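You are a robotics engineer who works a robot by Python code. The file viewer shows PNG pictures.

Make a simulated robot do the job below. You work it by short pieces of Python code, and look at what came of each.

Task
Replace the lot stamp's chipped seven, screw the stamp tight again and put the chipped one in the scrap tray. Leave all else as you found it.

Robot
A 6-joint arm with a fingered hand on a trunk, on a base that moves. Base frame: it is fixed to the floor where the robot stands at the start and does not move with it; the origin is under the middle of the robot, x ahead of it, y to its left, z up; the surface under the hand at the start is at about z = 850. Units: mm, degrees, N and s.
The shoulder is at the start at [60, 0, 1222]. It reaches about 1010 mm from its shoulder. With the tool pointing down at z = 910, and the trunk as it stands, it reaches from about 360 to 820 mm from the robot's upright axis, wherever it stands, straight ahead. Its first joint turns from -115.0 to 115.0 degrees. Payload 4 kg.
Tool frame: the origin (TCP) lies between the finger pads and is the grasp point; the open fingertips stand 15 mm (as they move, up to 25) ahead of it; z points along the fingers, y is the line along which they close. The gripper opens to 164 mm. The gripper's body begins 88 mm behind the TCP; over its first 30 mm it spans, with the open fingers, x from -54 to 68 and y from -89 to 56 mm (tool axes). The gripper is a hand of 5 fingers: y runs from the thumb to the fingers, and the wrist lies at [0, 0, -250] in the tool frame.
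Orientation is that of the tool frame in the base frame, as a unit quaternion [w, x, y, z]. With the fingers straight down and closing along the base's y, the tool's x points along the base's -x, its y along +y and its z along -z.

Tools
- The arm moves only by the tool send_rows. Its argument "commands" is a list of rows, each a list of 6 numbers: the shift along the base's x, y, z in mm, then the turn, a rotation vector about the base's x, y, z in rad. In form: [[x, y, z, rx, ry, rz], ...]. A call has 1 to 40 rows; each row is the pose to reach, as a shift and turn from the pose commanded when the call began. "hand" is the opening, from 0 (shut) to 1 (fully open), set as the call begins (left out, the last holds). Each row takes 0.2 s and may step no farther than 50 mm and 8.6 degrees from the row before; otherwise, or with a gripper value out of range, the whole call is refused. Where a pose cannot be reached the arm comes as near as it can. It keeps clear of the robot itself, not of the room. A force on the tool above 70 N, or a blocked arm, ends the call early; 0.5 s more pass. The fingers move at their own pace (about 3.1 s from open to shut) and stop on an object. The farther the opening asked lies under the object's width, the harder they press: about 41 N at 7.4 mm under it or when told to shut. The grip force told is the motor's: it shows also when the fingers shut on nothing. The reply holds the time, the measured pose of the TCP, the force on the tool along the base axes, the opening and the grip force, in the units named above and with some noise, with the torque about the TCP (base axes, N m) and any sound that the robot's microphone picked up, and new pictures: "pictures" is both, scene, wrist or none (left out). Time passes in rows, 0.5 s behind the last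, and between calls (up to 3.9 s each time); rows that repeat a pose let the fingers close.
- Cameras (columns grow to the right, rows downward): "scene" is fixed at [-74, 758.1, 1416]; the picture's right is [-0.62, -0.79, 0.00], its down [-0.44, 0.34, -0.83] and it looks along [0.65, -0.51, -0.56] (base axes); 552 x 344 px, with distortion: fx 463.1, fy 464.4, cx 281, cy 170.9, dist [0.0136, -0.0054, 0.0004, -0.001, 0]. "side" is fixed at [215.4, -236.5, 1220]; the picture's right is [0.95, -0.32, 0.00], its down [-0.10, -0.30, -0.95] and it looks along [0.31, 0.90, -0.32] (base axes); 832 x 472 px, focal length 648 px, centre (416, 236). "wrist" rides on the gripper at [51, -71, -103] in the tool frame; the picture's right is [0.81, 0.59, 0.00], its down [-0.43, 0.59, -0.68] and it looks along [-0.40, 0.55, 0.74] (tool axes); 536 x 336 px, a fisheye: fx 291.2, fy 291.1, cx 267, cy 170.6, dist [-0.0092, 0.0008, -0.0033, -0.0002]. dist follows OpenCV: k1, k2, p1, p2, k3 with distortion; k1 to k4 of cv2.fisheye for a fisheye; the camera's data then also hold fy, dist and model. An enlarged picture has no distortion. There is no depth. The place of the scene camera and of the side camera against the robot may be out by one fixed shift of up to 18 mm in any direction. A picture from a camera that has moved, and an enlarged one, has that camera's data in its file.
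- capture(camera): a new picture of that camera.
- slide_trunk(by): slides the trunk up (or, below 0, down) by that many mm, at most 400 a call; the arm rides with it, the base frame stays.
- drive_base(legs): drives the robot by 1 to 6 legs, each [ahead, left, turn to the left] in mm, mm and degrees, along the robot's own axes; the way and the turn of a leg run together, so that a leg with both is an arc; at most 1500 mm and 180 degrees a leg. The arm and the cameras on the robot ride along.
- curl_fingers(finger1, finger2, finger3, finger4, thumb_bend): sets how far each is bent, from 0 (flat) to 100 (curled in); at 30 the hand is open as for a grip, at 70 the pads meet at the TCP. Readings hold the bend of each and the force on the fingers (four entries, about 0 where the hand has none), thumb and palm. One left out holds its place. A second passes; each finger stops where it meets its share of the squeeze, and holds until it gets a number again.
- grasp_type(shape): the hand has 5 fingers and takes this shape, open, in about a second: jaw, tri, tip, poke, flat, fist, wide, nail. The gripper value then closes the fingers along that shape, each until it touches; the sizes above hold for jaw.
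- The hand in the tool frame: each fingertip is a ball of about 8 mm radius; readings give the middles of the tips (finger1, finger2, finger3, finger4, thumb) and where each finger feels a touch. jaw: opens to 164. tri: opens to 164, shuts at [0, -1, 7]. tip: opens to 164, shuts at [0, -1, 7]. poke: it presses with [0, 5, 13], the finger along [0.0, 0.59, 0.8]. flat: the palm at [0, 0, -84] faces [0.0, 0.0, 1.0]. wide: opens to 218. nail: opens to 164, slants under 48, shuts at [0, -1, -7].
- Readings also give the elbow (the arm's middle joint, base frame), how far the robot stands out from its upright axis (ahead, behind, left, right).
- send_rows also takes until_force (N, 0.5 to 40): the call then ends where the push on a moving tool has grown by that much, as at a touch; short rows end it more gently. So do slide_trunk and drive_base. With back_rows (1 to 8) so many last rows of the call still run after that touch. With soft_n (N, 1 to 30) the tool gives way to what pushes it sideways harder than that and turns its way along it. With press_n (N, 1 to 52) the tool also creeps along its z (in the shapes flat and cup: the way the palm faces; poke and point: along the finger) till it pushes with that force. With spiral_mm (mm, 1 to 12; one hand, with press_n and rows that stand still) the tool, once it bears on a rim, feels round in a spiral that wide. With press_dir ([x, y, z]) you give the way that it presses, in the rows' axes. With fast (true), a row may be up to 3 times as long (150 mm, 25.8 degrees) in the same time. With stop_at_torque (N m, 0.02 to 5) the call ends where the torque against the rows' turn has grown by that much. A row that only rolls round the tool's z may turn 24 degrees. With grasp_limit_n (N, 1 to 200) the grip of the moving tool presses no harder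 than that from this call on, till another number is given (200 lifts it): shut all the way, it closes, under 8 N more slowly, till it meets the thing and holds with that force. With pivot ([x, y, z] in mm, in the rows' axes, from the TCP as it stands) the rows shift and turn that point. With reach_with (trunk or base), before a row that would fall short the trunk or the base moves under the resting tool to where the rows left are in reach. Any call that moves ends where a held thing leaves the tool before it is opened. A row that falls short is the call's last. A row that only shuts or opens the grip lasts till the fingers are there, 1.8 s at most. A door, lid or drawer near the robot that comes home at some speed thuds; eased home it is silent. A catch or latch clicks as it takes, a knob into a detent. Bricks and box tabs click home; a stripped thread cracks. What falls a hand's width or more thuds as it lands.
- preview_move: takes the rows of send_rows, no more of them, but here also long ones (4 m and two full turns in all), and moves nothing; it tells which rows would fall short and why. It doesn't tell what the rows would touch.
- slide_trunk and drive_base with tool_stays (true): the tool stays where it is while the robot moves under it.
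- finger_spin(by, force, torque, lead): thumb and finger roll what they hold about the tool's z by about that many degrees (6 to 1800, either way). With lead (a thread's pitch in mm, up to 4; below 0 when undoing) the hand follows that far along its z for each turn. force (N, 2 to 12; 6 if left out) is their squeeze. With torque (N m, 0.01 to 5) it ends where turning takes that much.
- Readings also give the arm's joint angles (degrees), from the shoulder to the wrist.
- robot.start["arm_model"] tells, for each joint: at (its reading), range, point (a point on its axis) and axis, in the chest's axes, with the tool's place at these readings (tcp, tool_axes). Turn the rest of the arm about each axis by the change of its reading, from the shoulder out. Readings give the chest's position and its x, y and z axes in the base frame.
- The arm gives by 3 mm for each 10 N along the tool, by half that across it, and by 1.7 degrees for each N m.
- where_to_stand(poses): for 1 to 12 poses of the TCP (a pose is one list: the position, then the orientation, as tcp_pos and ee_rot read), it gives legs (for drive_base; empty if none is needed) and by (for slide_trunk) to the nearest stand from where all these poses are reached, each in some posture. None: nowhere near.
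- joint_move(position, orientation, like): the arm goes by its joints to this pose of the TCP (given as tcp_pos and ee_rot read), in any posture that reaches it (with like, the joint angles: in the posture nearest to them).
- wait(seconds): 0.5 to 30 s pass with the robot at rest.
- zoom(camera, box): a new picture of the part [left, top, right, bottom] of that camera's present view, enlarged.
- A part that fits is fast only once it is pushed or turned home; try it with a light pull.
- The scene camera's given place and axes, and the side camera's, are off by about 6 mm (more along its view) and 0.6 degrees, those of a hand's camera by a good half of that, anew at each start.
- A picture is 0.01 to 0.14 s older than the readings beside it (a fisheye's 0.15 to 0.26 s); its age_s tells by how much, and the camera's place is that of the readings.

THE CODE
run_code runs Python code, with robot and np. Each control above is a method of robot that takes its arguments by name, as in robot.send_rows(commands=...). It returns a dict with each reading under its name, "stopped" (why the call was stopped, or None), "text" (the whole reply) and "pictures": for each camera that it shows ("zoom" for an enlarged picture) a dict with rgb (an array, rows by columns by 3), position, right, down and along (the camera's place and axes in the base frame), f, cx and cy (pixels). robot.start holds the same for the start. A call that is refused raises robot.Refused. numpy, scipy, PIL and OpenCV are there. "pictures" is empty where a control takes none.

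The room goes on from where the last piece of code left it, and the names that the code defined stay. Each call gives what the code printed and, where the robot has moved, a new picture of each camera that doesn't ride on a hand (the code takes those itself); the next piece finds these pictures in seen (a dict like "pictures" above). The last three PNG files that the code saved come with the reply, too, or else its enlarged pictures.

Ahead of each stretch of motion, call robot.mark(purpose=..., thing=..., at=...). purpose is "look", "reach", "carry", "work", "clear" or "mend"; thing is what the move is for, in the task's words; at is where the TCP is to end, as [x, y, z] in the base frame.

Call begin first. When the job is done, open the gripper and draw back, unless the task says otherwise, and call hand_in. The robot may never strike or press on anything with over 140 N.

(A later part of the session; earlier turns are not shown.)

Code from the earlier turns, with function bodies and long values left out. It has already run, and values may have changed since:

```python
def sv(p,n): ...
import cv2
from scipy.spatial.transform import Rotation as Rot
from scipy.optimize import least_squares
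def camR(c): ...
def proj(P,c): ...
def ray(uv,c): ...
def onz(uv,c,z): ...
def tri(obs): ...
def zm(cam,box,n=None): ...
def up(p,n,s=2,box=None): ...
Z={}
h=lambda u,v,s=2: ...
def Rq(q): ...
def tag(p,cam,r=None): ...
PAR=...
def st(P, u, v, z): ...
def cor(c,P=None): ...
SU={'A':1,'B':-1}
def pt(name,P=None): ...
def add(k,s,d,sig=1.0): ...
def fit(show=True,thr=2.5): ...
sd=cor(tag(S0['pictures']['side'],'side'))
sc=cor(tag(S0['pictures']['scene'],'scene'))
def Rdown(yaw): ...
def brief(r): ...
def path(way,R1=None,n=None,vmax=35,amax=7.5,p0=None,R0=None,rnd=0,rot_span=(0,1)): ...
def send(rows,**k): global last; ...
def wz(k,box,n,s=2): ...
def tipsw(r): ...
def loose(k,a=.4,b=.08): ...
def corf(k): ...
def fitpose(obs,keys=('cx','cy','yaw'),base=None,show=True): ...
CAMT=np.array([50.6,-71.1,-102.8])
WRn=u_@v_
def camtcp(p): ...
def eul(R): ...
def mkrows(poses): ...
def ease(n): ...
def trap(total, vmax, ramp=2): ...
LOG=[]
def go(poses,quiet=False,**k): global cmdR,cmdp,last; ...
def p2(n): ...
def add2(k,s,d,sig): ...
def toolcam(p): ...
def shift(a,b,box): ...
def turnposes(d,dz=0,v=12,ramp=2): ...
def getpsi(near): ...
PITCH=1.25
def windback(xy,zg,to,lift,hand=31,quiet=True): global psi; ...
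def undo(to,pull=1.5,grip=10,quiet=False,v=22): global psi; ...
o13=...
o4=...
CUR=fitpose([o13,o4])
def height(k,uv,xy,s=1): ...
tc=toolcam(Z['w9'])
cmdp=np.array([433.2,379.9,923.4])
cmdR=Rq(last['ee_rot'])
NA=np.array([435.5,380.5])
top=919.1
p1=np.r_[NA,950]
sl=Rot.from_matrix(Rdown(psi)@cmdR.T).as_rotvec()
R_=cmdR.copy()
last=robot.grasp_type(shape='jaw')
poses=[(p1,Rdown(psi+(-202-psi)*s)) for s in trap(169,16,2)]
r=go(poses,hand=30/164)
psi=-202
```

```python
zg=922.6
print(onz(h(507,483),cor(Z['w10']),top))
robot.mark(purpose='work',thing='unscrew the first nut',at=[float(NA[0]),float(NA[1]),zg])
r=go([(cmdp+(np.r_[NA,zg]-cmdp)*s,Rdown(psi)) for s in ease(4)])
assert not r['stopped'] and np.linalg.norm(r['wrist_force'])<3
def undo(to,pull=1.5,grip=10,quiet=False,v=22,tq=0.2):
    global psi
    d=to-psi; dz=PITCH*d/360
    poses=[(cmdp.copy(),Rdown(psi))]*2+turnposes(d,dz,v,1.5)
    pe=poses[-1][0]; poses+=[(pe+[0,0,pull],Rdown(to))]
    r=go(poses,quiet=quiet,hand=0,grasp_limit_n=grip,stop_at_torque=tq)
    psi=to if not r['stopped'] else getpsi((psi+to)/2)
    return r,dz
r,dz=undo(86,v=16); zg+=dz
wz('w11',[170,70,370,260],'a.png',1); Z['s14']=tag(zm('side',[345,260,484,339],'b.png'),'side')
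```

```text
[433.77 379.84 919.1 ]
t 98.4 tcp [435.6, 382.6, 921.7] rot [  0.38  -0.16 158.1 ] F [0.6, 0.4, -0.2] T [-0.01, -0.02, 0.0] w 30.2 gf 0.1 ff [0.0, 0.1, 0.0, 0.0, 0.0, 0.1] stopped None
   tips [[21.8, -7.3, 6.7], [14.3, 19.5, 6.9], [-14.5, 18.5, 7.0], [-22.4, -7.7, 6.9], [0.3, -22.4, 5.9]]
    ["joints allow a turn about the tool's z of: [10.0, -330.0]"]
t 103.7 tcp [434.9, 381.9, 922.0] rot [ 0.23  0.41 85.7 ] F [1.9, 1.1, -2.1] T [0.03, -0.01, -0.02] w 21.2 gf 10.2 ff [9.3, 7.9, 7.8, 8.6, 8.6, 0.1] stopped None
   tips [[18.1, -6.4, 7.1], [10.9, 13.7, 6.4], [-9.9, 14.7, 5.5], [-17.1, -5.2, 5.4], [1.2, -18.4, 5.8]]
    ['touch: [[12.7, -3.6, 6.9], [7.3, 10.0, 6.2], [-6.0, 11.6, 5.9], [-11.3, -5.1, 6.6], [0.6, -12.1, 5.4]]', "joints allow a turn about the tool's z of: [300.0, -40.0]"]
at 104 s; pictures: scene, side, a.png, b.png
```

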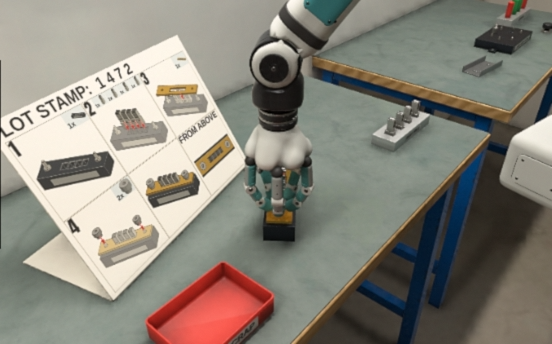

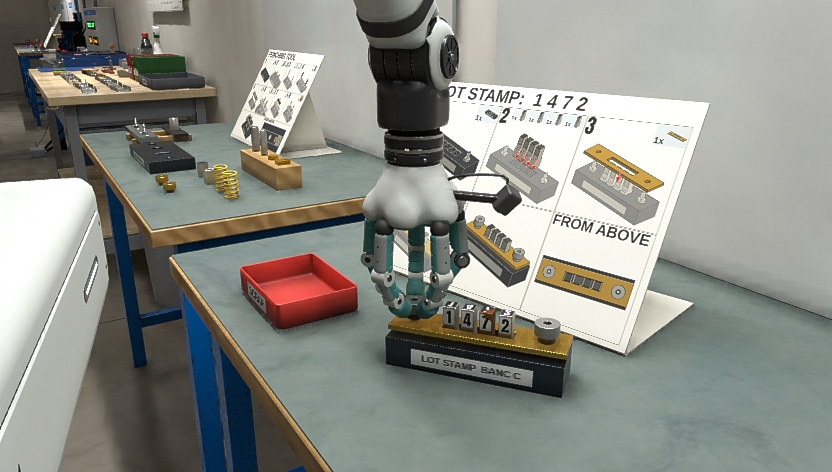

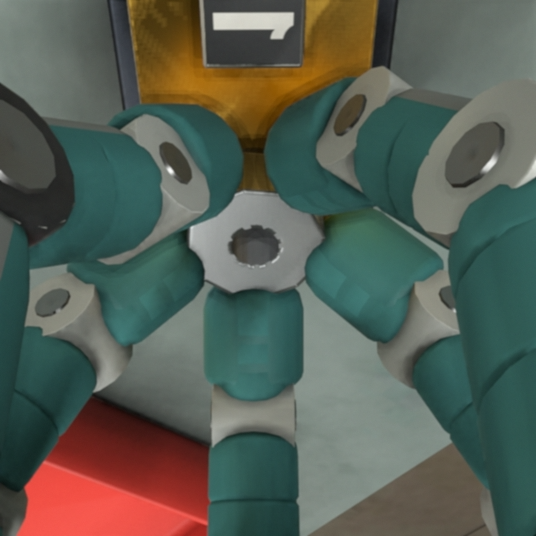

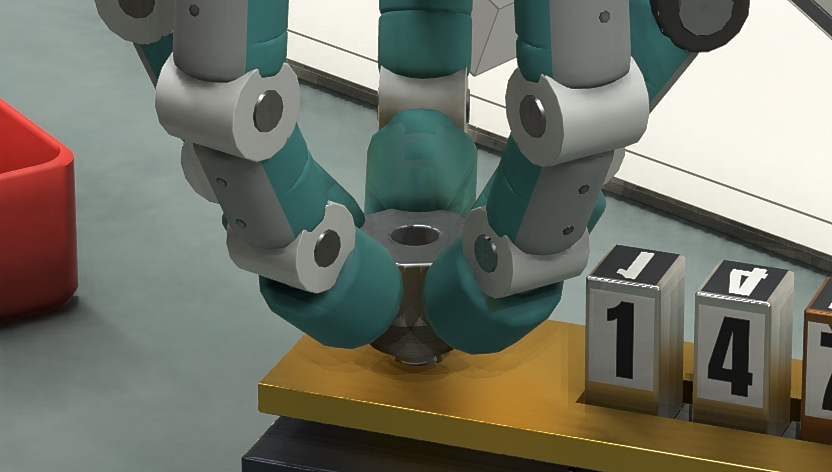

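```python
print(camtcp(Z['w11'])[0],cmdp, height('s14',(415,235),pt('nut A',CUR)[:2]))
def undo(to,pull=2,grip=10,quiet=True,v=22,tq=0.2):
    global psi
    d=to-psi; dz=PITCH*d/360
    poses=[(cmdp.copy(),Rdown(psi))]*2+turnposes(d,dz,v,1.5)
    pe=poses[-1][0]; poses+=[(pe+[0,0,pull],Rdown(to))]*2
    r=go(poses,quiet=quiet,hand=0,grasp_limit_n=grip,stop_at_torque=tq)
    psi=to if not r['stopped'] else getpsi((psi+to)/2)
    return r,dz
def match(ref,uv,img,hw=(34,18),sr=30):
    g=lambda x:cv2.cvtColor(x['rgb'],cv2.COLOR_RGB2GRAY)
    u,v=uv; T=g(ref)[v-hw[1]:v+hw[1],u-hw[0]:u+hw[0]]
    y0=max(0,v-hw[1]-3*sr); I=g(img)[y0:v+hw[1]+sr,u-hw[0]-sr:u+hw[0]+sr]
    m=cv2.matchTemplate(I,T,cv2.TM_CCOEFF_NORMED); _,mx,_,loc=cv2.minMaxLoc(m)
    return (u-sr+loc[0],y0+hw[1]+loc[1]),round(mx,2)
for i in range(3):
    r=windback(NA,zg,-202,max(0,928.5-zg),hand=30)
    assert not r['stopped'], r['text']
    r,dz=undo(86); zg+=dz
    Z['st']=tag(zm('side',[345,260,484,339],'b.png'),'side'); uv,sc_=match(Z['s14'],(415,235),Z['st'])
    print(r['time'],'zg',round(zg,1),r['tcp_pos'],r.get('mean force'),r['wrist_force'],r['stopped'],uv,sc_,height('st',uv,pt('nut A',CUR)[:2])[0])
    if r['stopped'] or r.get('mean force',r['wrist_force'])[2]>-1.3: break
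```

```text
[434.6  379.7  923.26] [435.5 380.5 925.1] (np.float64(920.33), array([ 0.34, -0.  ]))
112.2 zg 924.6 [434.8, 381.3, 923.9] None [1.5, -2.0, -3.0] None (415, 230) 0.85 921.33
122.1 zg 925.6 [434.8, 381.8, 926.7] None [1.8, -1.1, -1.2] None (410, 211) 0.91 925.11
at 122 s; pictures: scene, side, b.png
```

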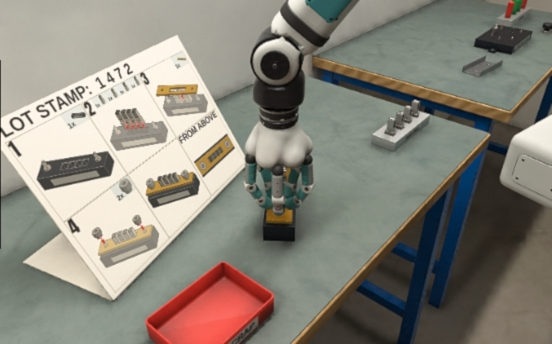

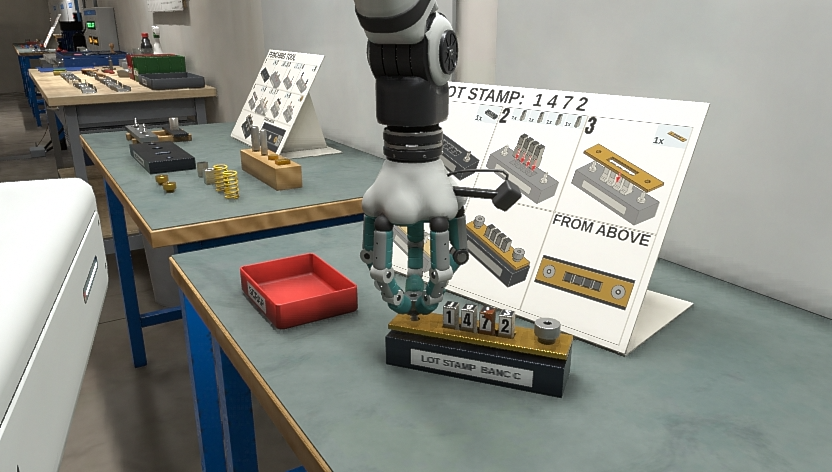

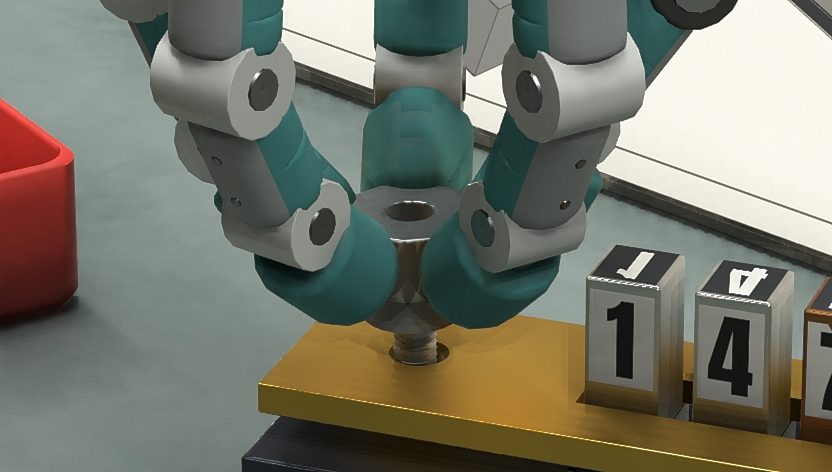

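```python
def pathposes(way,psi1=None,n=None,vmax=40,amax=8.2,rnd=20,span=(0,1)):
    psi1=psi if psi1 is None else psi1
    W=[cmdp.copy()]+[np.array(w,float) for w in way]; pts=[W[0]]
    for i in range(1,len(W)-1):
        a,b,c=W[i-1],W[i],W[i+1]; la,lc=np.linalg.norm(a-b),np.linalg.norm(c-b)
        ra=min(rnd,la*.5); rc=min(rnd,lc*.5); s=b+(a-b)/la*ra; e=b+(c-b)/lc*rc
        for t in np.linspace(0,1,12): pts.append((1-t)**2*s+2*t*(1-t)*b+t*t*e)
    pts.append(W[-1]); pts=np.array(pts)
    L=np.r_[0,np.cumsum(np.linalg.norm(np.diff(pts,axis=0),axis=1)+1e-9)]
    if n is None: n=int(max(3,np.ceil(1.5*L[-1]/vmax),np.ceil(1.5*abs(psi1-psi)/amax/(span[1]-span[0]))))
    tilt=Rot.from_matrix(cmdR@Rdown(psi).T).as_rotvec(); out=[]
    for i in range(1,n+1):
        t=i/n; s=3*t*t-2*t**3; tr=np.clip((t-span[0])/(span[1]-span[0]),0,1); sr=3*tr*tr-2*tr**3
        out.append((np.array([np.interp(s*L[-1],L,pts[:,j]) for j in range(3)]),Rot.from_rotvec(tilt*(1-sr)).as_matrix()@Rdown(psi+(psi1-psi)*sr)))
    return out
def move(way,psi1=None,n=None,vmax=40,amax=8.2,rnd=20,span=(0,1),**k):
    global psi
    r=go(pathposes(way,psi1,n,vmax,amax,rnd,span),**k)
    t=psi if psi1 is None else psi1
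    psi=t if not r['stopped'] else getpsi((psi+t)/2)
    return r
def stp(u,v,z=0): return st(CUR,u,v,z)
SA=stp(55,-102); SB=stp(-55,-102); print(SA,SB,proj([SA,SB],cor(sd)),proj([SA,SB],cor(sc)))
robot.mark(purpose='carry',thing='first nut to the bench',at=[float(SA[0]),float(SA[1]),874.])
r=move([cmdp+[0,0,26],np.r_[SA[:2],cmdp[2]+20],np.r_[SA[:2],882]],psi1=14,vmax=25,rnd=22,span=(.1,1))
Z['s15']=tag(zm('side',[330,360,520,470],'a.png'),'side')
Z['s16']=tag(zm('side',[380,290,470,345],'b.png'),'side')
```

```text
[383.74 290.05 850.77] [467.95 219.28 850.77] [[383.28 399.04]
 [493.83 422.12]] [[342.05 226.65]
 [338.63 191.12]]
t 125.6 tcp [383.5, 291.7, 881.5] rot [ 0.14  0.21 13.55] F [0.3, -0.1, -0.2] T [-0.07, 0.0, 0.03] w 19.7 gf 10.1 ff [9.5, 9.1, 10.8, 9.1, 10.0, 0.0] stopped None
   tips [[15.7, -5.8, 6.8], [10.7, 14.7, 5.5], [-10.1, 15.4, 6.8], [-16.1, -4.3, 6.5], [-0.6, -16.4, 7.1]]
    ['touch: [[12.9, -2.9, 6.2], [8.3, 10.6, 6.0], [-7.9, 11.1, 7.2], [-11.3, -4.1, 6.2], [-1.0, -11.8, 7.6]]', "joints allow a turn about the tool's z of: [230.0, -110.0]"]
at 126 s; pictures: scene, side, a.png, b.png
```

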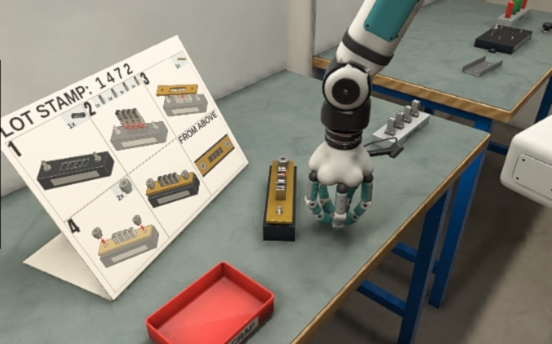

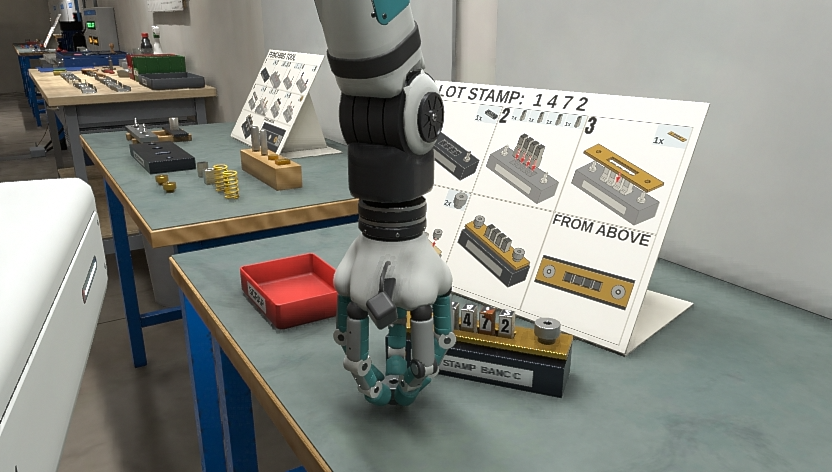

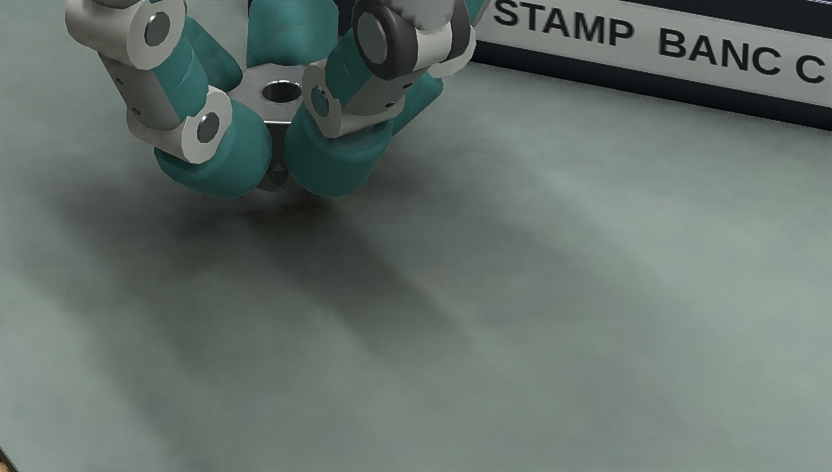

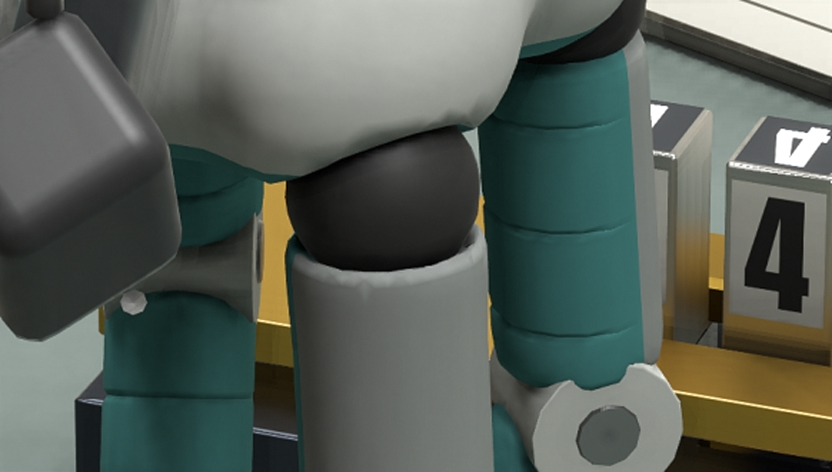

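```python
A=[];b=[]
for k in [k for k in Z if k[0]=='w' and not k.endswith('f') and not k.endswith('b') and 'tcp' in Z[k]]:
    p=Z[k]; R=camR(p).T@WRn; A.append(np.c_[R[:2,:2],np.eye(2)]); b.append((p['position']-p['tcp']-R[:,2]*CAMT[2])[:2])
x=np.linalg.lstsq(np.vstack(A),np.concatenate(b),rcond=None); print(x[0],np.sqrt(x[1]/len(b)/2))
CAMT[:2]=x[0][:2]
def camnow():
    p=robot.capture(camera='wrist')['pictures']['wrist']; return camtcp(p)
t,R=camnow(); print(t,eul(R),cmdp)
c0=cmdp.copy()
r=go([(c0-[0,0,d],Rdown(psi)) for d in (2.5,5,6.5,8,9,10,11,12,13)],until_force=2.0)
t,R=camnow(); print(t,eul(R))
Z['s15']=tag(zm('side',[330,360,520,470],'a.png'),'side')
```

```text
[ 51.4  -70.64   0.53  -0.95] [0.48]
[383.7  290.62 881.68] [ 0.09  0.26 13.65] [383.74 290.05 882.  ]
t 127.6 tcp [383.5, 290.9, 873.5] rot [ 0.15  0.33 13.55] F [0.3, 0.2, 0.7] T [0.02, -0.02, -0.01] w 19.3 gf 9.6 ff [9.4, 9.7, 10.6, 8.5, 10.0, 0.0] stopped stopped in row 7: the force on the tool changed by as much as was asked; the commanded pose now lies on the row's line, as far along as the tool got
   tips [[16.5, -5.6, 6.7], [10.8, 15.5, 5.7], [-10.1, 15.4, 6.8], [-16.1, -4.3, 6.5], [-0.6, -16.4, 7.1]]
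    ['touch: [[11.8, -3.1, 6.7], [7.9, 10.8, 5.6], [-7.3, 11.1, 7.1], [-10.6, -3.7, 5.5], [-1.8, -12.2, 5.6]]', "joints allow a turn about the tool's z of: [230.0, -110.0]", "stopped in row 7: the force on the tool changed by as much as was asked; the commanded pose now lies on the row's line, as far along as the tool got"]
[384.08 289.65 873.15] [ 0.05  0.23 13.64]
at 128 s; pictures: scene, side, a.png
```

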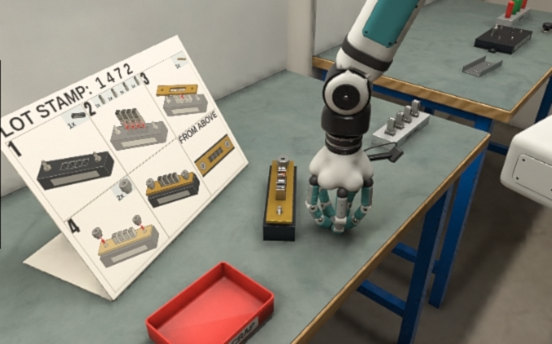

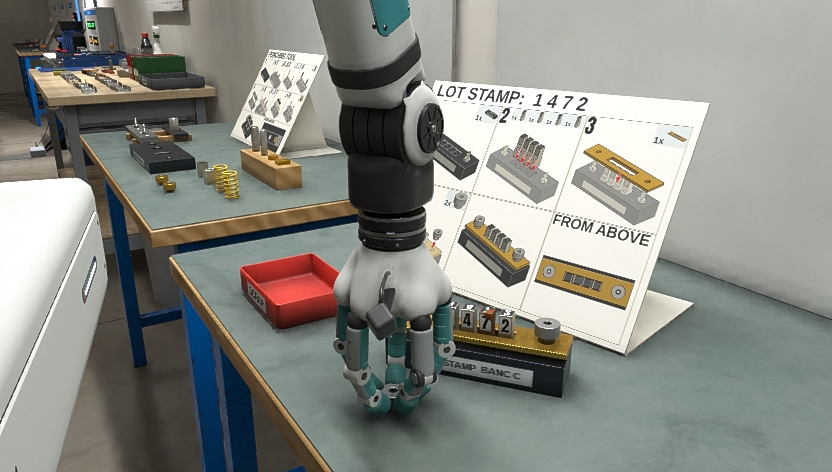

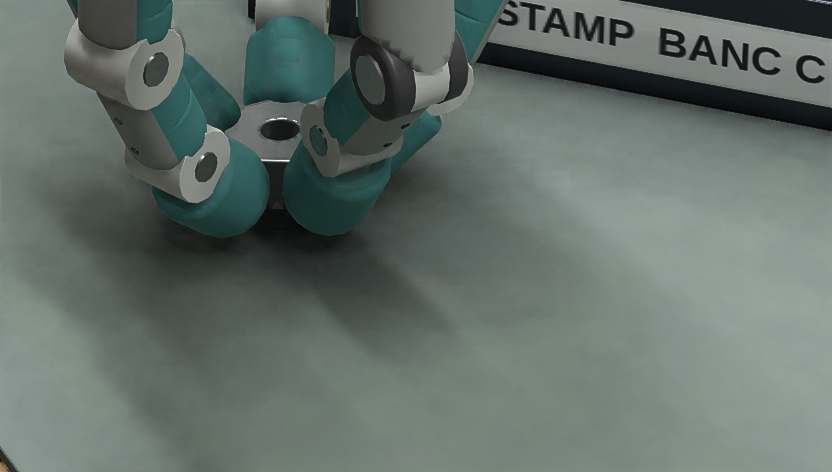

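```python
BIAS=np.array([0.5,-0.95,0])
def meas():
    t,R=camnow(); return (t+np.array(last['tcp_pos'])+BIAS)/2
def go(poses,quiet=False,**k):
    global last,cmdp,cmdR
    last=robot.send_rows(commands=mkrows(poses),**k)
    if not quiet: brief(last)
    if last['stopped']:
        m=meas()
        if "row's line" in last['stopped']:
            allp=[(cmdp,cmdR)]+list(poses); best=None
            for (a,Ra),(b,Rb) in zip(allp[:-1],allp[1:]):
                d=np.array(b)-a; s=np.clip((m-a)@d/(d@d+1e-9),0,1); q=a+s*d
                if best is None or np.linalg.norm(q-m)<best[0]: best=(np.linalg.norm(q-m),q,Rb)
            cmdp,cmdR=best[1],best[2]
        else:
            cmdp=m; cmdR=Rq(last['ee_rot'])
    else:
        cmdp,cmdR=np.array(poses[-1][0],float),poses[-1][1]
    LOG.append((last['time'],cmdp.copy(),meas(),last['wrist_force'],last['stopped']))
    return last
cmdp=np.r_[c0[:2],873.2]; cmdR=Rdown(psi)
nutA_bench=cmdp.copy()
robot.mark(purpose='clear',thing='first nut',at=[float(cmdp[0]),float(cmdp[1]),900.])
r=go([(cmdp.copy(),cmdR)],hand=32/164,quiet=True)
nB=pt('nut B',CUR); NB=nB[:2]+[0,0.3]
robot.mark(purpose='reach',thing='second nut',at=[float(NB[0]),float(NB[1]),921.])
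r=move([np.r_[cmdp[:2],952],np.r_[NB,956],np.r_[NB,940]],psi1=-166,n=16,rnd=35,span=(.12,.95),fast=True)
print(meas(),cmdp,r['joint angles'])
wz('w12',[170,40,370,240],'c.png')
Z['s16']=tag(zm('side',[370,290,470,425],'a.png'),'side')
Z['s17']=tag(zm('side',[470,270,610,370],'b.png'),'side')
```

```text
t 132.4 tcp [547.0, 287.7, 940.1] rot [   0.24    0.09 -166.22] F [0.5, 0.1, 0.8] T [0.01, 0.03, 0.01] w 31.8 gf 0.1 ff [0.0, 0.0, 0.1, 0.1, 0.0, 0.0] stopped None
   tips [[22.7, -8.1, 7.3], [14.1, 19.1, 6.9], [-14.0, 18.8, 6.3], [-22.8, -7.7, 5.8], [0.5, -24.4, 7.4]]
    ["joints allow a turn about the tool's z of: [60.0, -280.0]"]
[546.9  286.32 939.8 ] [547.41 286.04 940.  ] [-30.5, 40.9, 0.0, 96.6, -0.4, 42.4, 106.9]
at 132 s; pictures: scene, side, c.png, a.png, b.png
```

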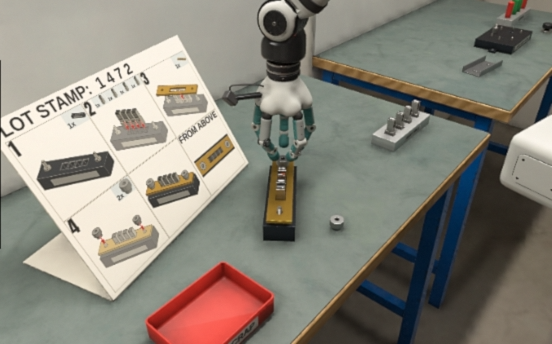

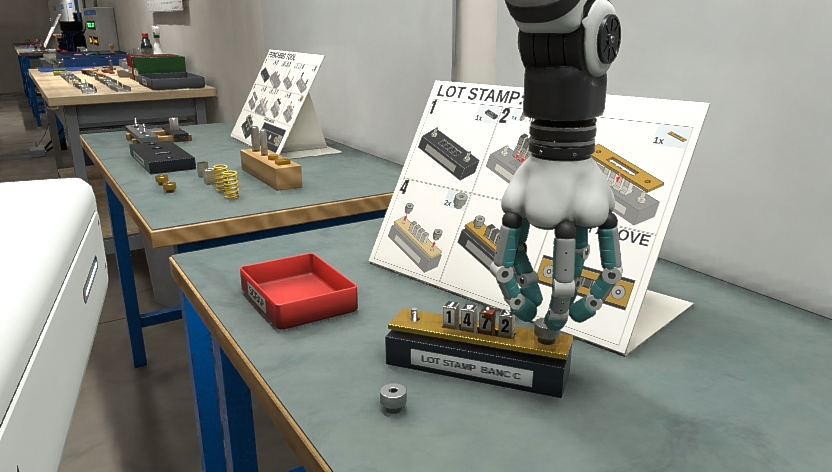

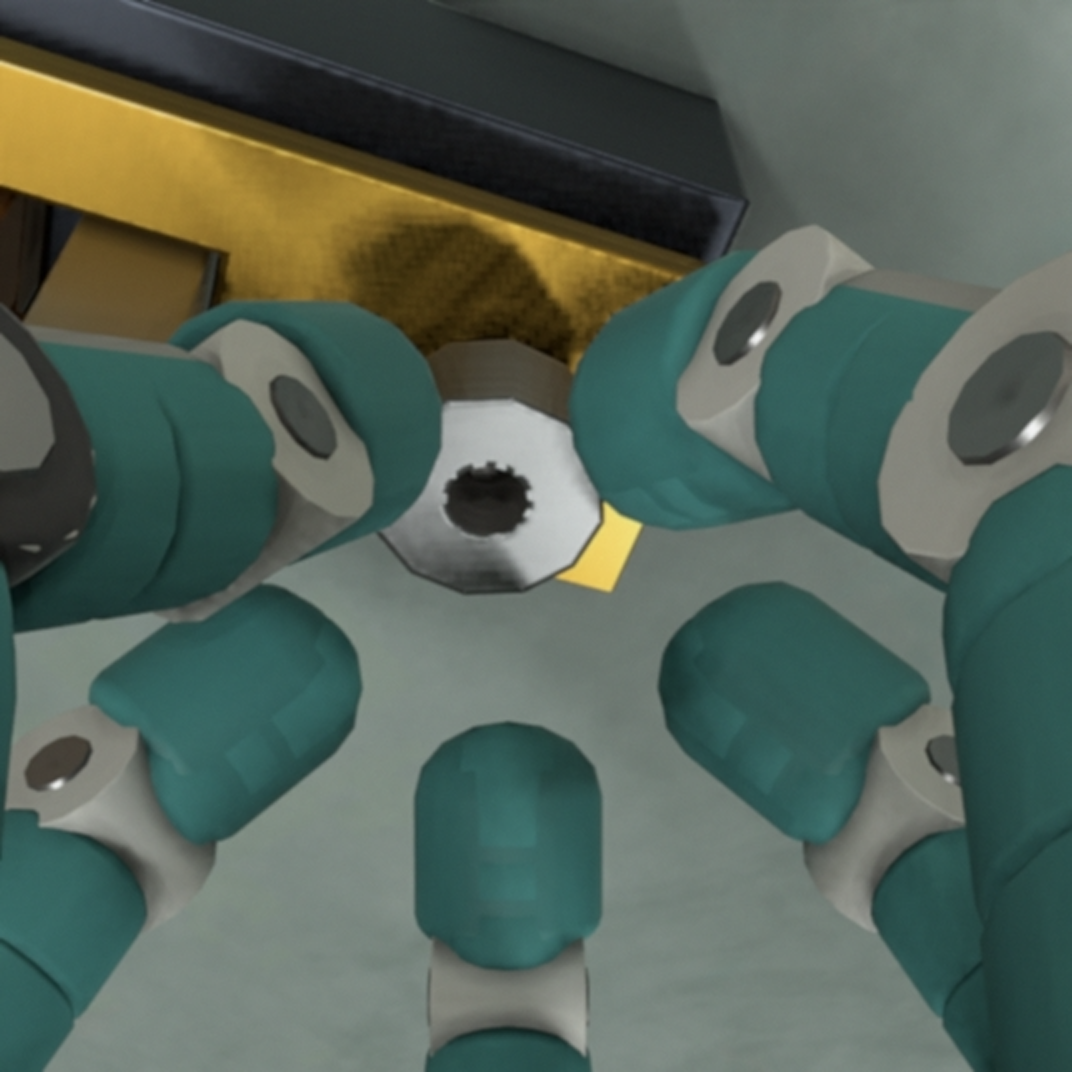

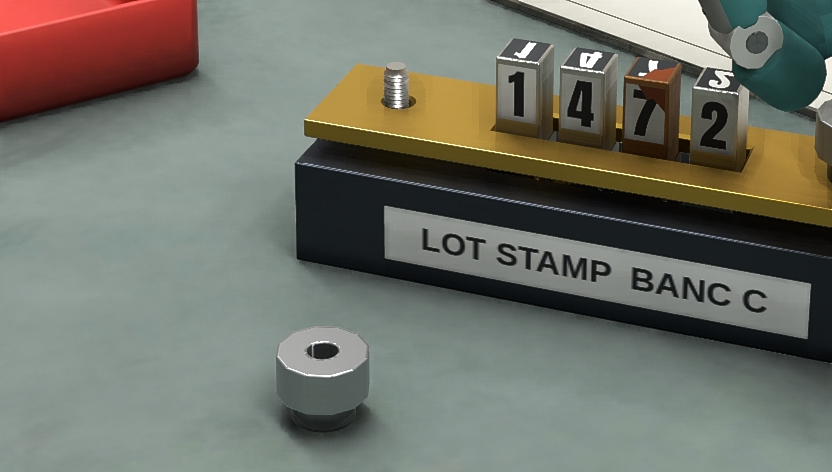

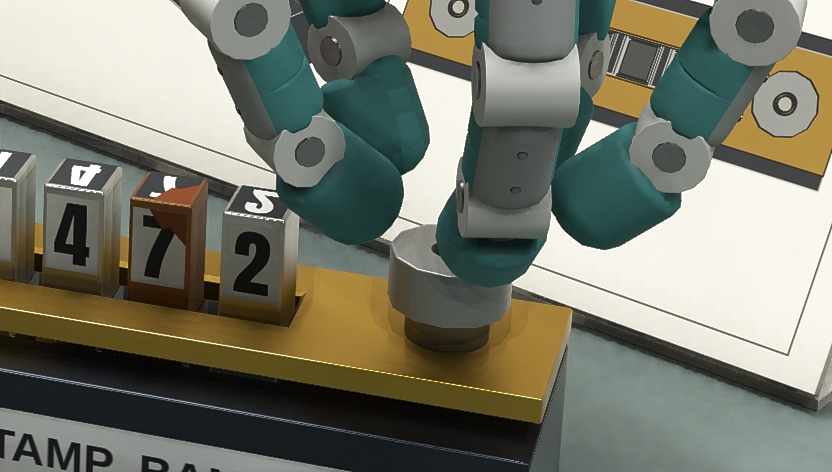

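```python
print('wrist:',onz(h(488,498),cor(Z['w12']),nB[2]),'model',nB,'camtcp',camtcp(Z['w12'])[0])
tc=toolcam(Z['w12']); print('in tool',onz(h(488,498),tc,939.8-917))
print(proj([pt(n,CUR) for n in('pl Bf','pl Bb','t2 Af','nut B')],cor(Z['s17'])),proj([pt(n,CUR) for n in('pl Af','ba Af','ba Af b')],cor(Z['s16'])))
print('nut on bench',onz((323,351),cor(Z['s16']),850.8+20.5),nutA_bench)
print('stud',height('s16',(396,67),pt('nut A',CUR)[:2]))
print((proj([pt(n,CUR) for n in('ba Bb','ba Bb b','pl Bf','sl Bb','nut B')],cor(Z['w12']))+.5)*2-.5)
print(proj(meas()+np.array(last['fingertips'])@Rq(last['ee_rot']).T,cor(Z['s17'])))
```

```text
wrist: [545.23 288.99 917.02] model [547.41 285.74 917.02] camtcp [546.3  285.89 939.5 ]
in tool [-0.43 -3.19 22.8 ]
[[539.56 399.16]
 [569.71 308.8 ]
 [223.64 212.29]
 [454.38 250.02]] [[302.77 119.02]
 [295.9  162.88]
 [297.81 258.73]]
nut on bench [382.27 287.45 871.3 ] [383.74 290.05 873.2 ]
stud (np.float64(908.54), array([ 0.5, -0. ]))
[[778.44 211.46]
 [742.73 108.22]
 [631.84 600.87]
 [246.17 262.68]
 [518.35 514.88]]
[[505.35 146.93]
 [568.19 198.24]
 [470.1  227.1 ]
 [351.45 189.79]
 [379.26 145.03]]
at 132 s; pictures: none, as the robot has not moved
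```

```python
PAR.update(cx3=CUR['cx'],cy3=CUR['cy'],yaw3=CUR['yaw'],rise3=2.,zs=58.)
def p3(n):
    def f(P):
        Q=dict(P); Q.update(cx=P['cx3'],cy=P['cy3'],yaw=P['yaw3'])
        if n.startswith('stud'): return st(Q,SU[n[-1]]*P['Ln'],0,P['zs'])
        return pt(n,Q)+(np.array([0,0,P['rise3']]) if n=='nut A' else 0)
    return f
def add3(k,s,d,sig): add(k,s,[(p3(n),uv) for n,uv in d.items()],sig)
add3(*o13,1.2); add3('c4',2,{**o4[2],'nut A':(511,345)},.8)
add3('s16',1,{'stud A':(396,67),'ba Af':(296,163),'ba Af b':(297,259)},1.2)
add3('w9',2,{'nut A':(507,499),'pl Af':(599,97),'ba Ab':(791,401),'t1 Af':(155,595),'t1 Ab':(245,680),'t1 Bb':(149,722),'t1 Bf':(62,646)},1.2)
add3('w10',2,{'nut A':(507,483),'ba Ab':(262,185),'ba Ab b':(293,88),'pl Ab':(275,274),'pl Af':(408,563),'sl Ab':(778,234)},1.2)
add3('w12',2,{'nut B':(488,498),'ba Bb':(747,201),'ba Bb b':(717,101),'pl Bf':(612,592),'sl Bb':(229,253)},1.2)
for k in('w9','w10','w12'): loose(k,.5,.1)
fit(thr=3.2)
for k in('w1','w2','w3','w4','w5','w9','w10','w12'): print(k,np.array([PAR[k+'_%d'%i] for i in range(6)]))
CUR=dict(PAR); CUR.update(cx=PAR['cx3'],cy=PAR['cy3'],yaw=PAR['yaw3']); ORIG=dict(PAR)
print(pt('nut A',CUR),pt('nut B',CUR),onz(h(488,498),cor(Z['w12']),pt('nut B',CUR)[2]))
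print('nut on bench',onz((323,351),cor(Z['s16']),PAR['z0']+PAR['zn']-PAR['zp']),nutA_bench)
print(proj(meas()+np.array(last['fingertips'])@Rq(last['ee_rot']).T,cor(Z['s17'])))
```

```text
rms 0.9220572853088392
cx=455.94(0.27), cy=320.09(0.27), yaw=12.54(0.17), z0=851.35(1.50), hb=33.38(0.17), Lb=95.11(0.30), Wb=27.81(0.11), Lp=95.23(0.29), Wp=21.70(0.09), zp=45.41(0.19), tp=5.56(0.15), Ln=72.53(0.23), zn=65.69(0.26), pit=20.14(0.06), tu=6.62(0.03), tv=7.19(0.04), zt=69.63(0.26), Ls=38.65(0.13), Ws=9.07(0.08), side0=3.45(3.69), side1=-0.23(3.69), side2=-1.84(3.45), side3=0.00(0.07), side4=0.20(0.08), side5=-0.19(0.18), scene0=-1.05(3.73), scene1=1.81(3.70), scene2=-1.07(3.54), scene3=-0.14(0.11), scene4=-0.29(0.16), scene5=0.36(0.18), wrist0=-0.34(0.39), wrist1=2.61(0.41), wrist2=1.25(1.50), wrist3=0.20(0.09), wrist4=0.16(0.09), wrist5=0.15(0.17), sh0=7.78(3.59), sh1=5.10(3.46), sh2=-9.44(3.82), cx2=480.26(0.28), cy2=325.18(0.29), yaw2=39.62(0.18), rise2=1.04(0.20), cx3=490.82(0.28), cy3=333.27(0.28), yaw3=49.97(0.17), rise3=2.31(0.29), zs=57.34(0.47)
  res w10 191 [-3.19 -1.54]
w1 [-0.02  0.65 -0.31  0.    0.03  0.13]
w2 [ 0.28  0.51 -1.66  0.14  0.06  0.03]
w3 [-0.08 -1.05 -0.01 -0.14  0.05 -0.05]
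w4 [ 0.03  0.3  -0.07  0.08  0.04  0.  ]
w5 [-0.71 -0.41  1.58 -0.02 -0.04 -0.14]
w9 [-0.34  0.18 -0.04  0.03  0.03 -0.08]
w10 [ 0.03  0.28 -0.97  0.06 -0.02  0.05]
w12 [ 0.8  -0.49  1.42 -0.08 -0.08  0.05]
[435.28 379.92 917.04] [546.35 286.61 917.04] [545.52 288.95 917.04]
nut on bench [382.48 288.45 871.63] [383.74 290.05 873.2 ]
[[511.95 147.11]
 [575.65 198.8 ]
 [476.93 227.93]
 [357.07 190.34]
 [384.83 145.23]]
at 132 s; pictures: none, as the robot has not moved
```

```python
NB=np.array([545.7,287.9]); zg=921.6
r=go([(cmdp+(np.r_[NB,zg]-cmdp)*np.array([min(1,2*s),min(1,2*s),s]),Rdown(psi)) for s in ease(4)])
assert not r['stopped'] and np.linalg.norm(r['wrist_force'])<3
Z['sb0']=tag(zm('side',[378,285,578,410]),'side')
robot.mark(purpose='work',thing='unscrew the second nut',at=[float(NB[0]),float(NB[1]),zg])
r=go([(cmdp.copy(),cmdR)]*3+turnposes(24,0,6,1.5),hand=0,grasp_limit_n=14,stop_at_torque=0.6)
psi=psi+24 if not r['stopped'] else getpsi(psi)
Z['sb1']=tag(zm('side',[378,285,578,410],'a.png'),'side')
print(shift(Z['sb0'],Z['sb1'],[50,130,260,320]),shift(Z['sb0'],Z['sb1'],[480,310,780,440]))
wz('w13',[170,70,370,260],'b.png',1)
```

```text
t 133.7 tcp [544.5, 289.2, 920.7] rot [   0.24    0.09 -166.1 ] F [0.3, -0.8, 0.3] T [-0.01, 0.01, 0.02] w 31.8 gf 0.0 ff [0.1, 0.0, 0.2, 0.1, 0.1, 0.0] stopped None
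   tips [[22.7, -8.1, 7.3], [14.1, 19.1, 6.9], [-14.0, 18.8, 6.3], [-22.8, -7.7, 5.8], [0.5, -24.4, 7.4]]
    ["joints allow a turn about the tool's z of: [60.0, -280.0]"]
t 136.0 tcp [544.7, 288.9, 920.5] rot [   0.29    0.14 -142.19] F [-1.3, -1.6, 1.1] T [0.0, -0.03, -0.03] w 18.1 gf 13.5 ff [13.0, 14.1, 13.1, 11.8, 14.2, 0.0] stopped None
   tips [[16.6, -4.8, 6.8], [9.6, 15.5, 5.8], [-10.6, 14.2, 7.0], [-15.1, -6.1, 6.0], [0.3, -17.1, 7.7]]
    ['touch: [[12.3, -4.1, 6.8], [8.3, 11.2, 6.0], [-8.2, 10.1, 6.4], [-10.1, -3.3, 5.7], [1.2, -11.7, 7.0]]', "joints allow a turn about the tool's z of: [90.0, -250.0]"]
((0.02462309942086449, -0.0028951320796437585), 1.0042513965824504) ((0.020011607441375645, 0.5014092866535123), 0.9946163092719184)
at 136 s; pictures: scene, side, a.png, b.png
```

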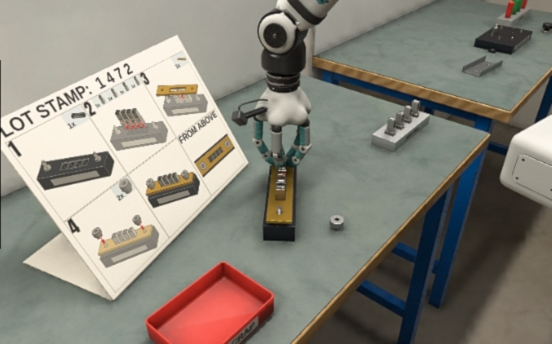

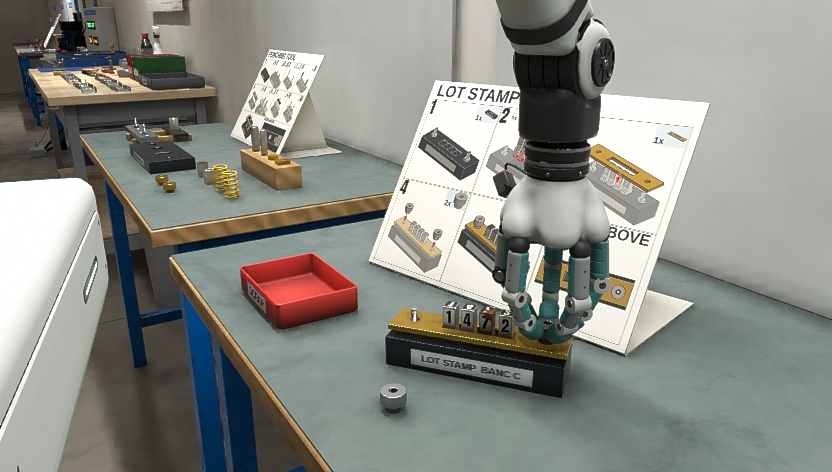

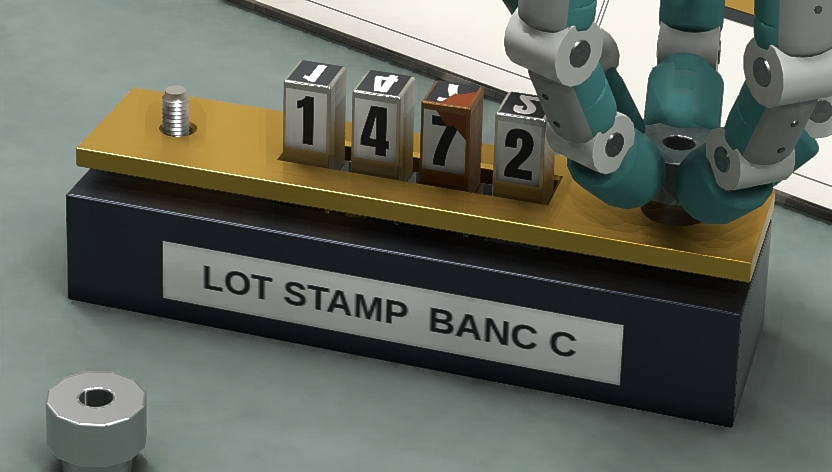

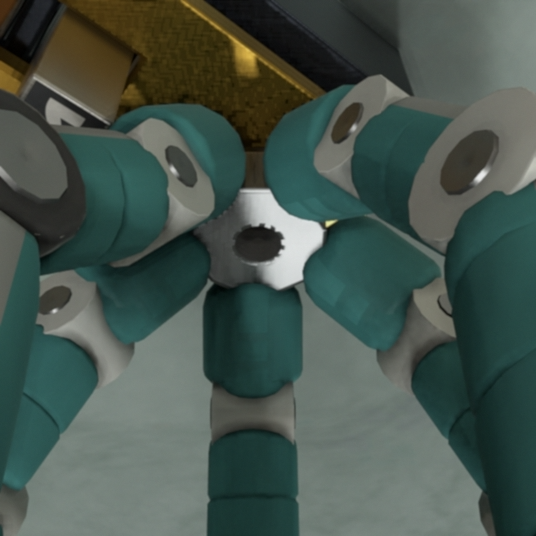

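```python
def undo(to,pull=2,grip=10,quiet=True,v=22,tq=0.2,pre=2):
    global psi
    d=to-psi; dz=PITCH*d/360
    poses=[(cmdp.copy(),Rdown(psi))]*pre+turnposes(d,dz,v,1.5)
    pe=poses[-1][0]
    if pull: poses+=[(pe+[0,0,pull],Rdown(to))]
    r=go(poses,quiet=quiet,hand=0,grasp_limit_n=grip,stop_at_torque=tq)
    psi=to if not r['stopped'] else getpsi((psi+to)/2)
    return r,dz
r,dz=undo(50,pull=0,pre=0,v=14,quiet=False); zg+=dz+0.3
assert not r['stopped']
r=windback(NB,zg,-166,max(0,928.5-zg),hand=30); assert not r['stopped'], r['text']
r,dz=undo(106,pull=0,quiet=False); zg+=dz
print(r['joint angles'])
Z['sb2']=tag(zm('side',[480,280,619,359],'a.png'),'side')
print(shift(Z['sb0'],zm('side',[378,285,578,410]),[50,130,260,320]))
```

```text
t 139.3 tcp [546.2, 288.0, 922.1] rot [ 0.09  0.46 49.8 ] F [2.9, -0.1, -0.1] T [-0.02, 0.0, -0.02] w 17.3 gf 10.2 ff [10.3, 10.7, 8.9, 7.7, 12.4, 0.1] stopped None
   tips [[16.9, -5.8, 7.1], [10.9, 15.5, 7.3], [-9.9, 14.1, 7.1], [-16.0, -5.9, 5.9], [0.3, -17.1, 7.7]]
    ['touch: [[12.3, -3.2, 7.0], [9.1, 10.0, 6.8], [-7.6, 8.9, 7.6], [-11.4, -2.7, 6.0], [1.9, -13.1, 6.9]]', "joints allow a turn about the tool's z of: [280.0, -60.0]"]
t 147.0 tcp [546.9, 289.3, 923.7] rot [  0.21   0.3  106.01] F [3.1, -2.3, -0.1] T [-0.02, -0.02, -0.02] w 18.5 gf 9.9 ff [9.2, 8.8, 9.9, 9.5, 8.0, 0.0] stopped None
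   tips [[16.1, -6.3, 6.8], [11.1, 14.2, 6.2], [-10.2, 15.9, 7.0], [-17.0, -5.7, 7.0], [-0.4, -17.9, 5.6]]
    ['touch: [[11.4, -5.2, 6.8], [6.3, 10.5, 6.8], [-7.1, 10.3, 8.1], [-12.5, -3.2, 6.9], [0.8, -12.1, 5.9]]', "joints allow a turn about the tool's z of: [330.0, 0.0]"]
[-30.7, 42.9, 0.0, 96.1, -0.3, 41.1, -165.1]
((-0.007008126952030125, -0.014811188275260179), 1.0031296176674924)
at 147 s; pictures: scene, side, a.png
```

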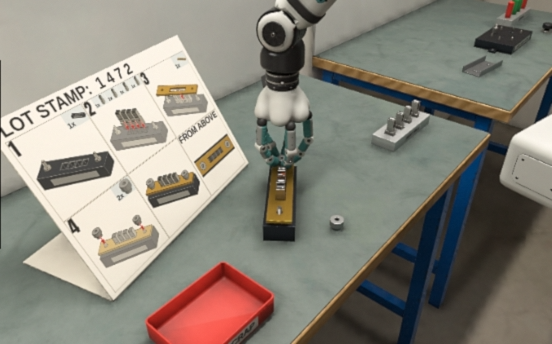

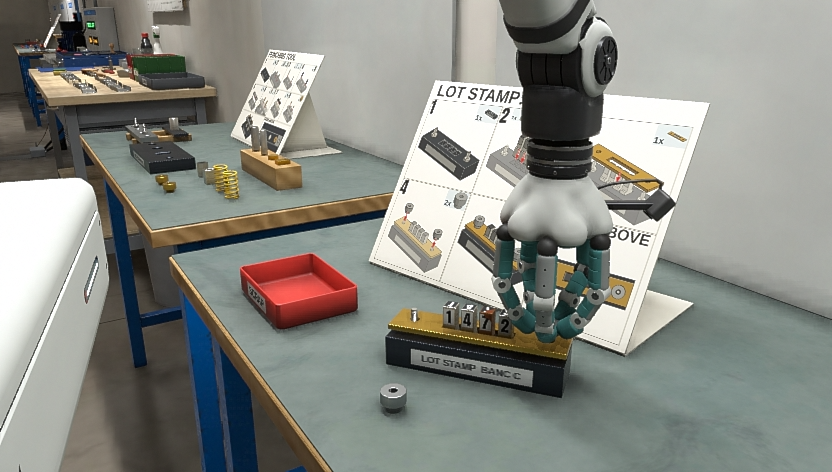

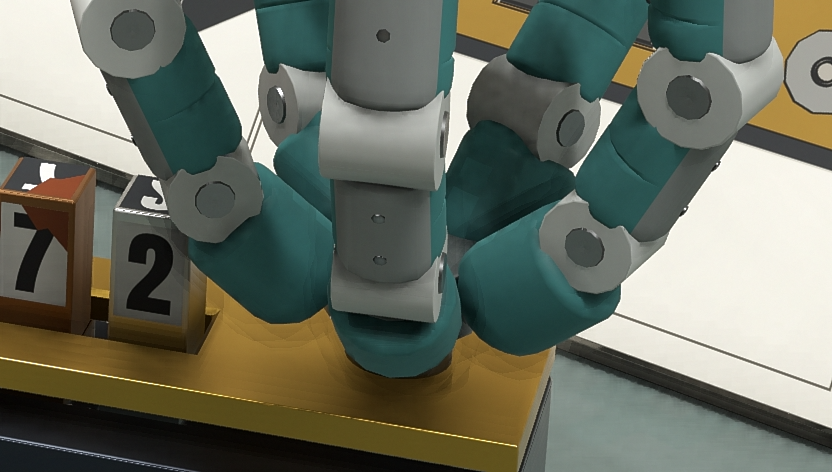

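```python
NB=NB+[0.6,-0.3]; turnedB=488
for i in range(3):
    r=windback(NB,zg,-222,max(0,929-zg),hand=29); assert not r['stopped'], r['text']
    f0=r['wrist_force'],r['finger forces']
    r,dz=undo(106,pull=0 if i==0 else 2.2); zg+=dz; turnedB+=328
    print(r['time'],turnedB,'zg',round(zg,1),meas(),r['wrist_force'],r['stopped'],f0)
    if r['stopped'] or (i>0 and r['wrist_force'][2]>-1.5): break
Z['sb3']=tag(zm('side',[480,280,619,359],'a.png'),'side')
wz('w14',[170,70,370,260],'b.png',1)
print(shift(Z['sb0'],zm('side',[378,285,578,410]),[50,130,260,320]))
```

```text
155.6 816 zg 924.7 [546.57 286.98 923.42] [-0.7, -2.0, 0.6] None ([0.9, -0.1, 0.4], [0.1, 0.0, 0.0, 0.1, 0.0, 0.0])
164.2 1144 zg 925.8 [547.13 286.97 925.13] [-1.8, -0.3, -5.4] None ([0.8, 0.1, -0.3], [0.0, 0.1, 0.0, 0.1, 0.0, 0.0])
174.9 1472 zg 926.9 [548.08 287.27 928.82] [-0.7, -1.0, -0.5] None ([-0.4, -0.2, 0.1], [0.1, 0.0, 0.0, 0.1, 0.0, 0.1])
((0.02936767302017529, -0.008742047212848547), 1.0056242539006988)
at 175 s; pictures: scene, side, a.png, b.png
```

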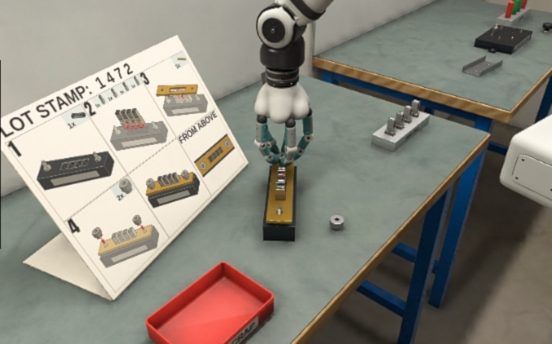

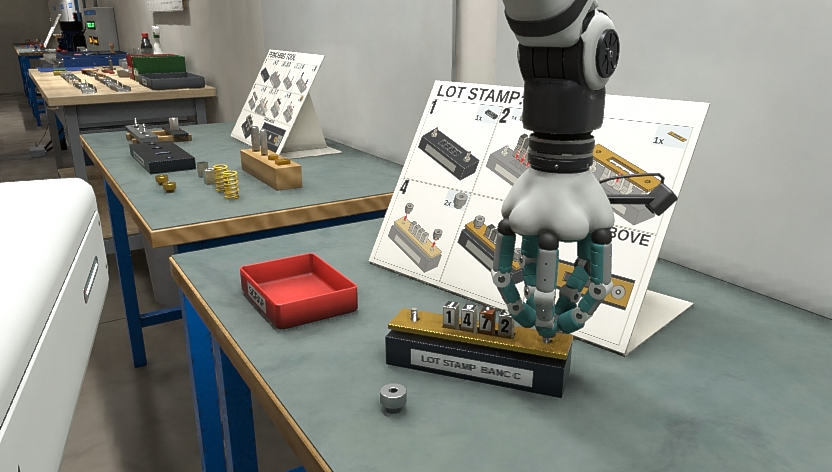

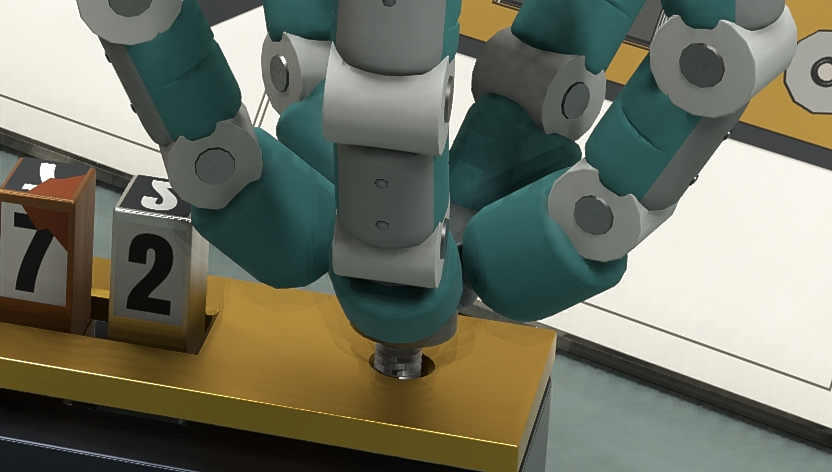

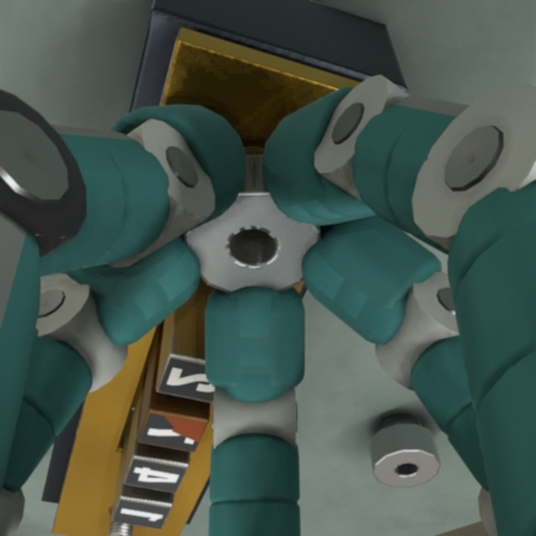

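```python
SB=np.array([467.4,218.6])
robot.mark(purpose='carry',thing='second nut to the bench',at=[float(SB[0]),float(SB[1]),874.])
r=move([cmdp+[0,0,26],np.r_[SB,cmdp[2]+18],np.r_[SB,880]],psi1=32,vmax=25,rnd=22,span=(.1,1))
assert not r['stopped'] and r['gripper_width']>15
c0=cmdp.copy()
r=go([(c0-[0,0,d],Rdown(psi)) for d in (2,3.5,5,6,7,8,9,10)],until_force=2.0)
nutB_bench=cmdp.copy(); print(cmdp,meas())
Z['s18']=tag(zm('side',[430,370,570,471],'a.png'),'side')
```

```text
t 178.5 tcp [466.8, 220.9, 879.3] rot [ 0.09  0.33 31.69] F [-0.1, 0.7, -0.6] T [0.0, 0.05, -0.02] w 19.3 gf 10.1 ff [8.1, 9.2, 9.3, 9.4, 10.7, 0.0] stopped None
   tips [[15.7, -4.9, 5.3], [9.8, 14.3, 6.0], [-10.6, 15.0, 6.3], [-18.2, -6.2, 7.0], [0.1, -16.9, 6.8]]
    ['touch: [[11.4, -5.1, 5.8], [6.1, 11.2, 6.0], [-6.7, 11.4, 5.8], [-13.5, -4.4, 6.4], [0.0, -11.2, 7.1]]', "joints allow a turn about the tool's z of: [260.0, -80.0]"]
t 180.1 tcp [467.3, 219.0, 876.2] rot [ 0.09  0.33 31.91] F [-0.8, 0.6, 0.4] T [0.01, 0.0, -0.01] w 19.6 gf 10.0 ff [8.2, 9.7, 9.6, 9.7, 10.6, 0.0] stopped stopped in row 5: the force on the tool changed by as much as was asked; the commanded pose now lies on the row's line, as far along as the tool got
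   tips [[15.7, -4.9, 5.3], [9.6, 15.6, 5.7], [-10.6, 15.0, 6.3], [-18.2, -6.2, 7.0], [0.6, -17.1, 5.5]]
    ['touch: [[11.4, -5.5, 5.7], [5.8, 11.1, 6.6], [-7.1, 11.5, 6.0], [-13.0, -3.8, 6.3], [0.1, -11.5, 7.2]]', "joints allow a turn about the tool's z of: [260.0, -80.0]", "stopped in row 5: the force on the tool changed by as much as was asked; the commanded pose now lies on the row's line, as far along as the tool got"]
[467.4  218.6  875.69] [468.34 218.25 875.69]
at 180 s; pictures: scene, side, a.png
```

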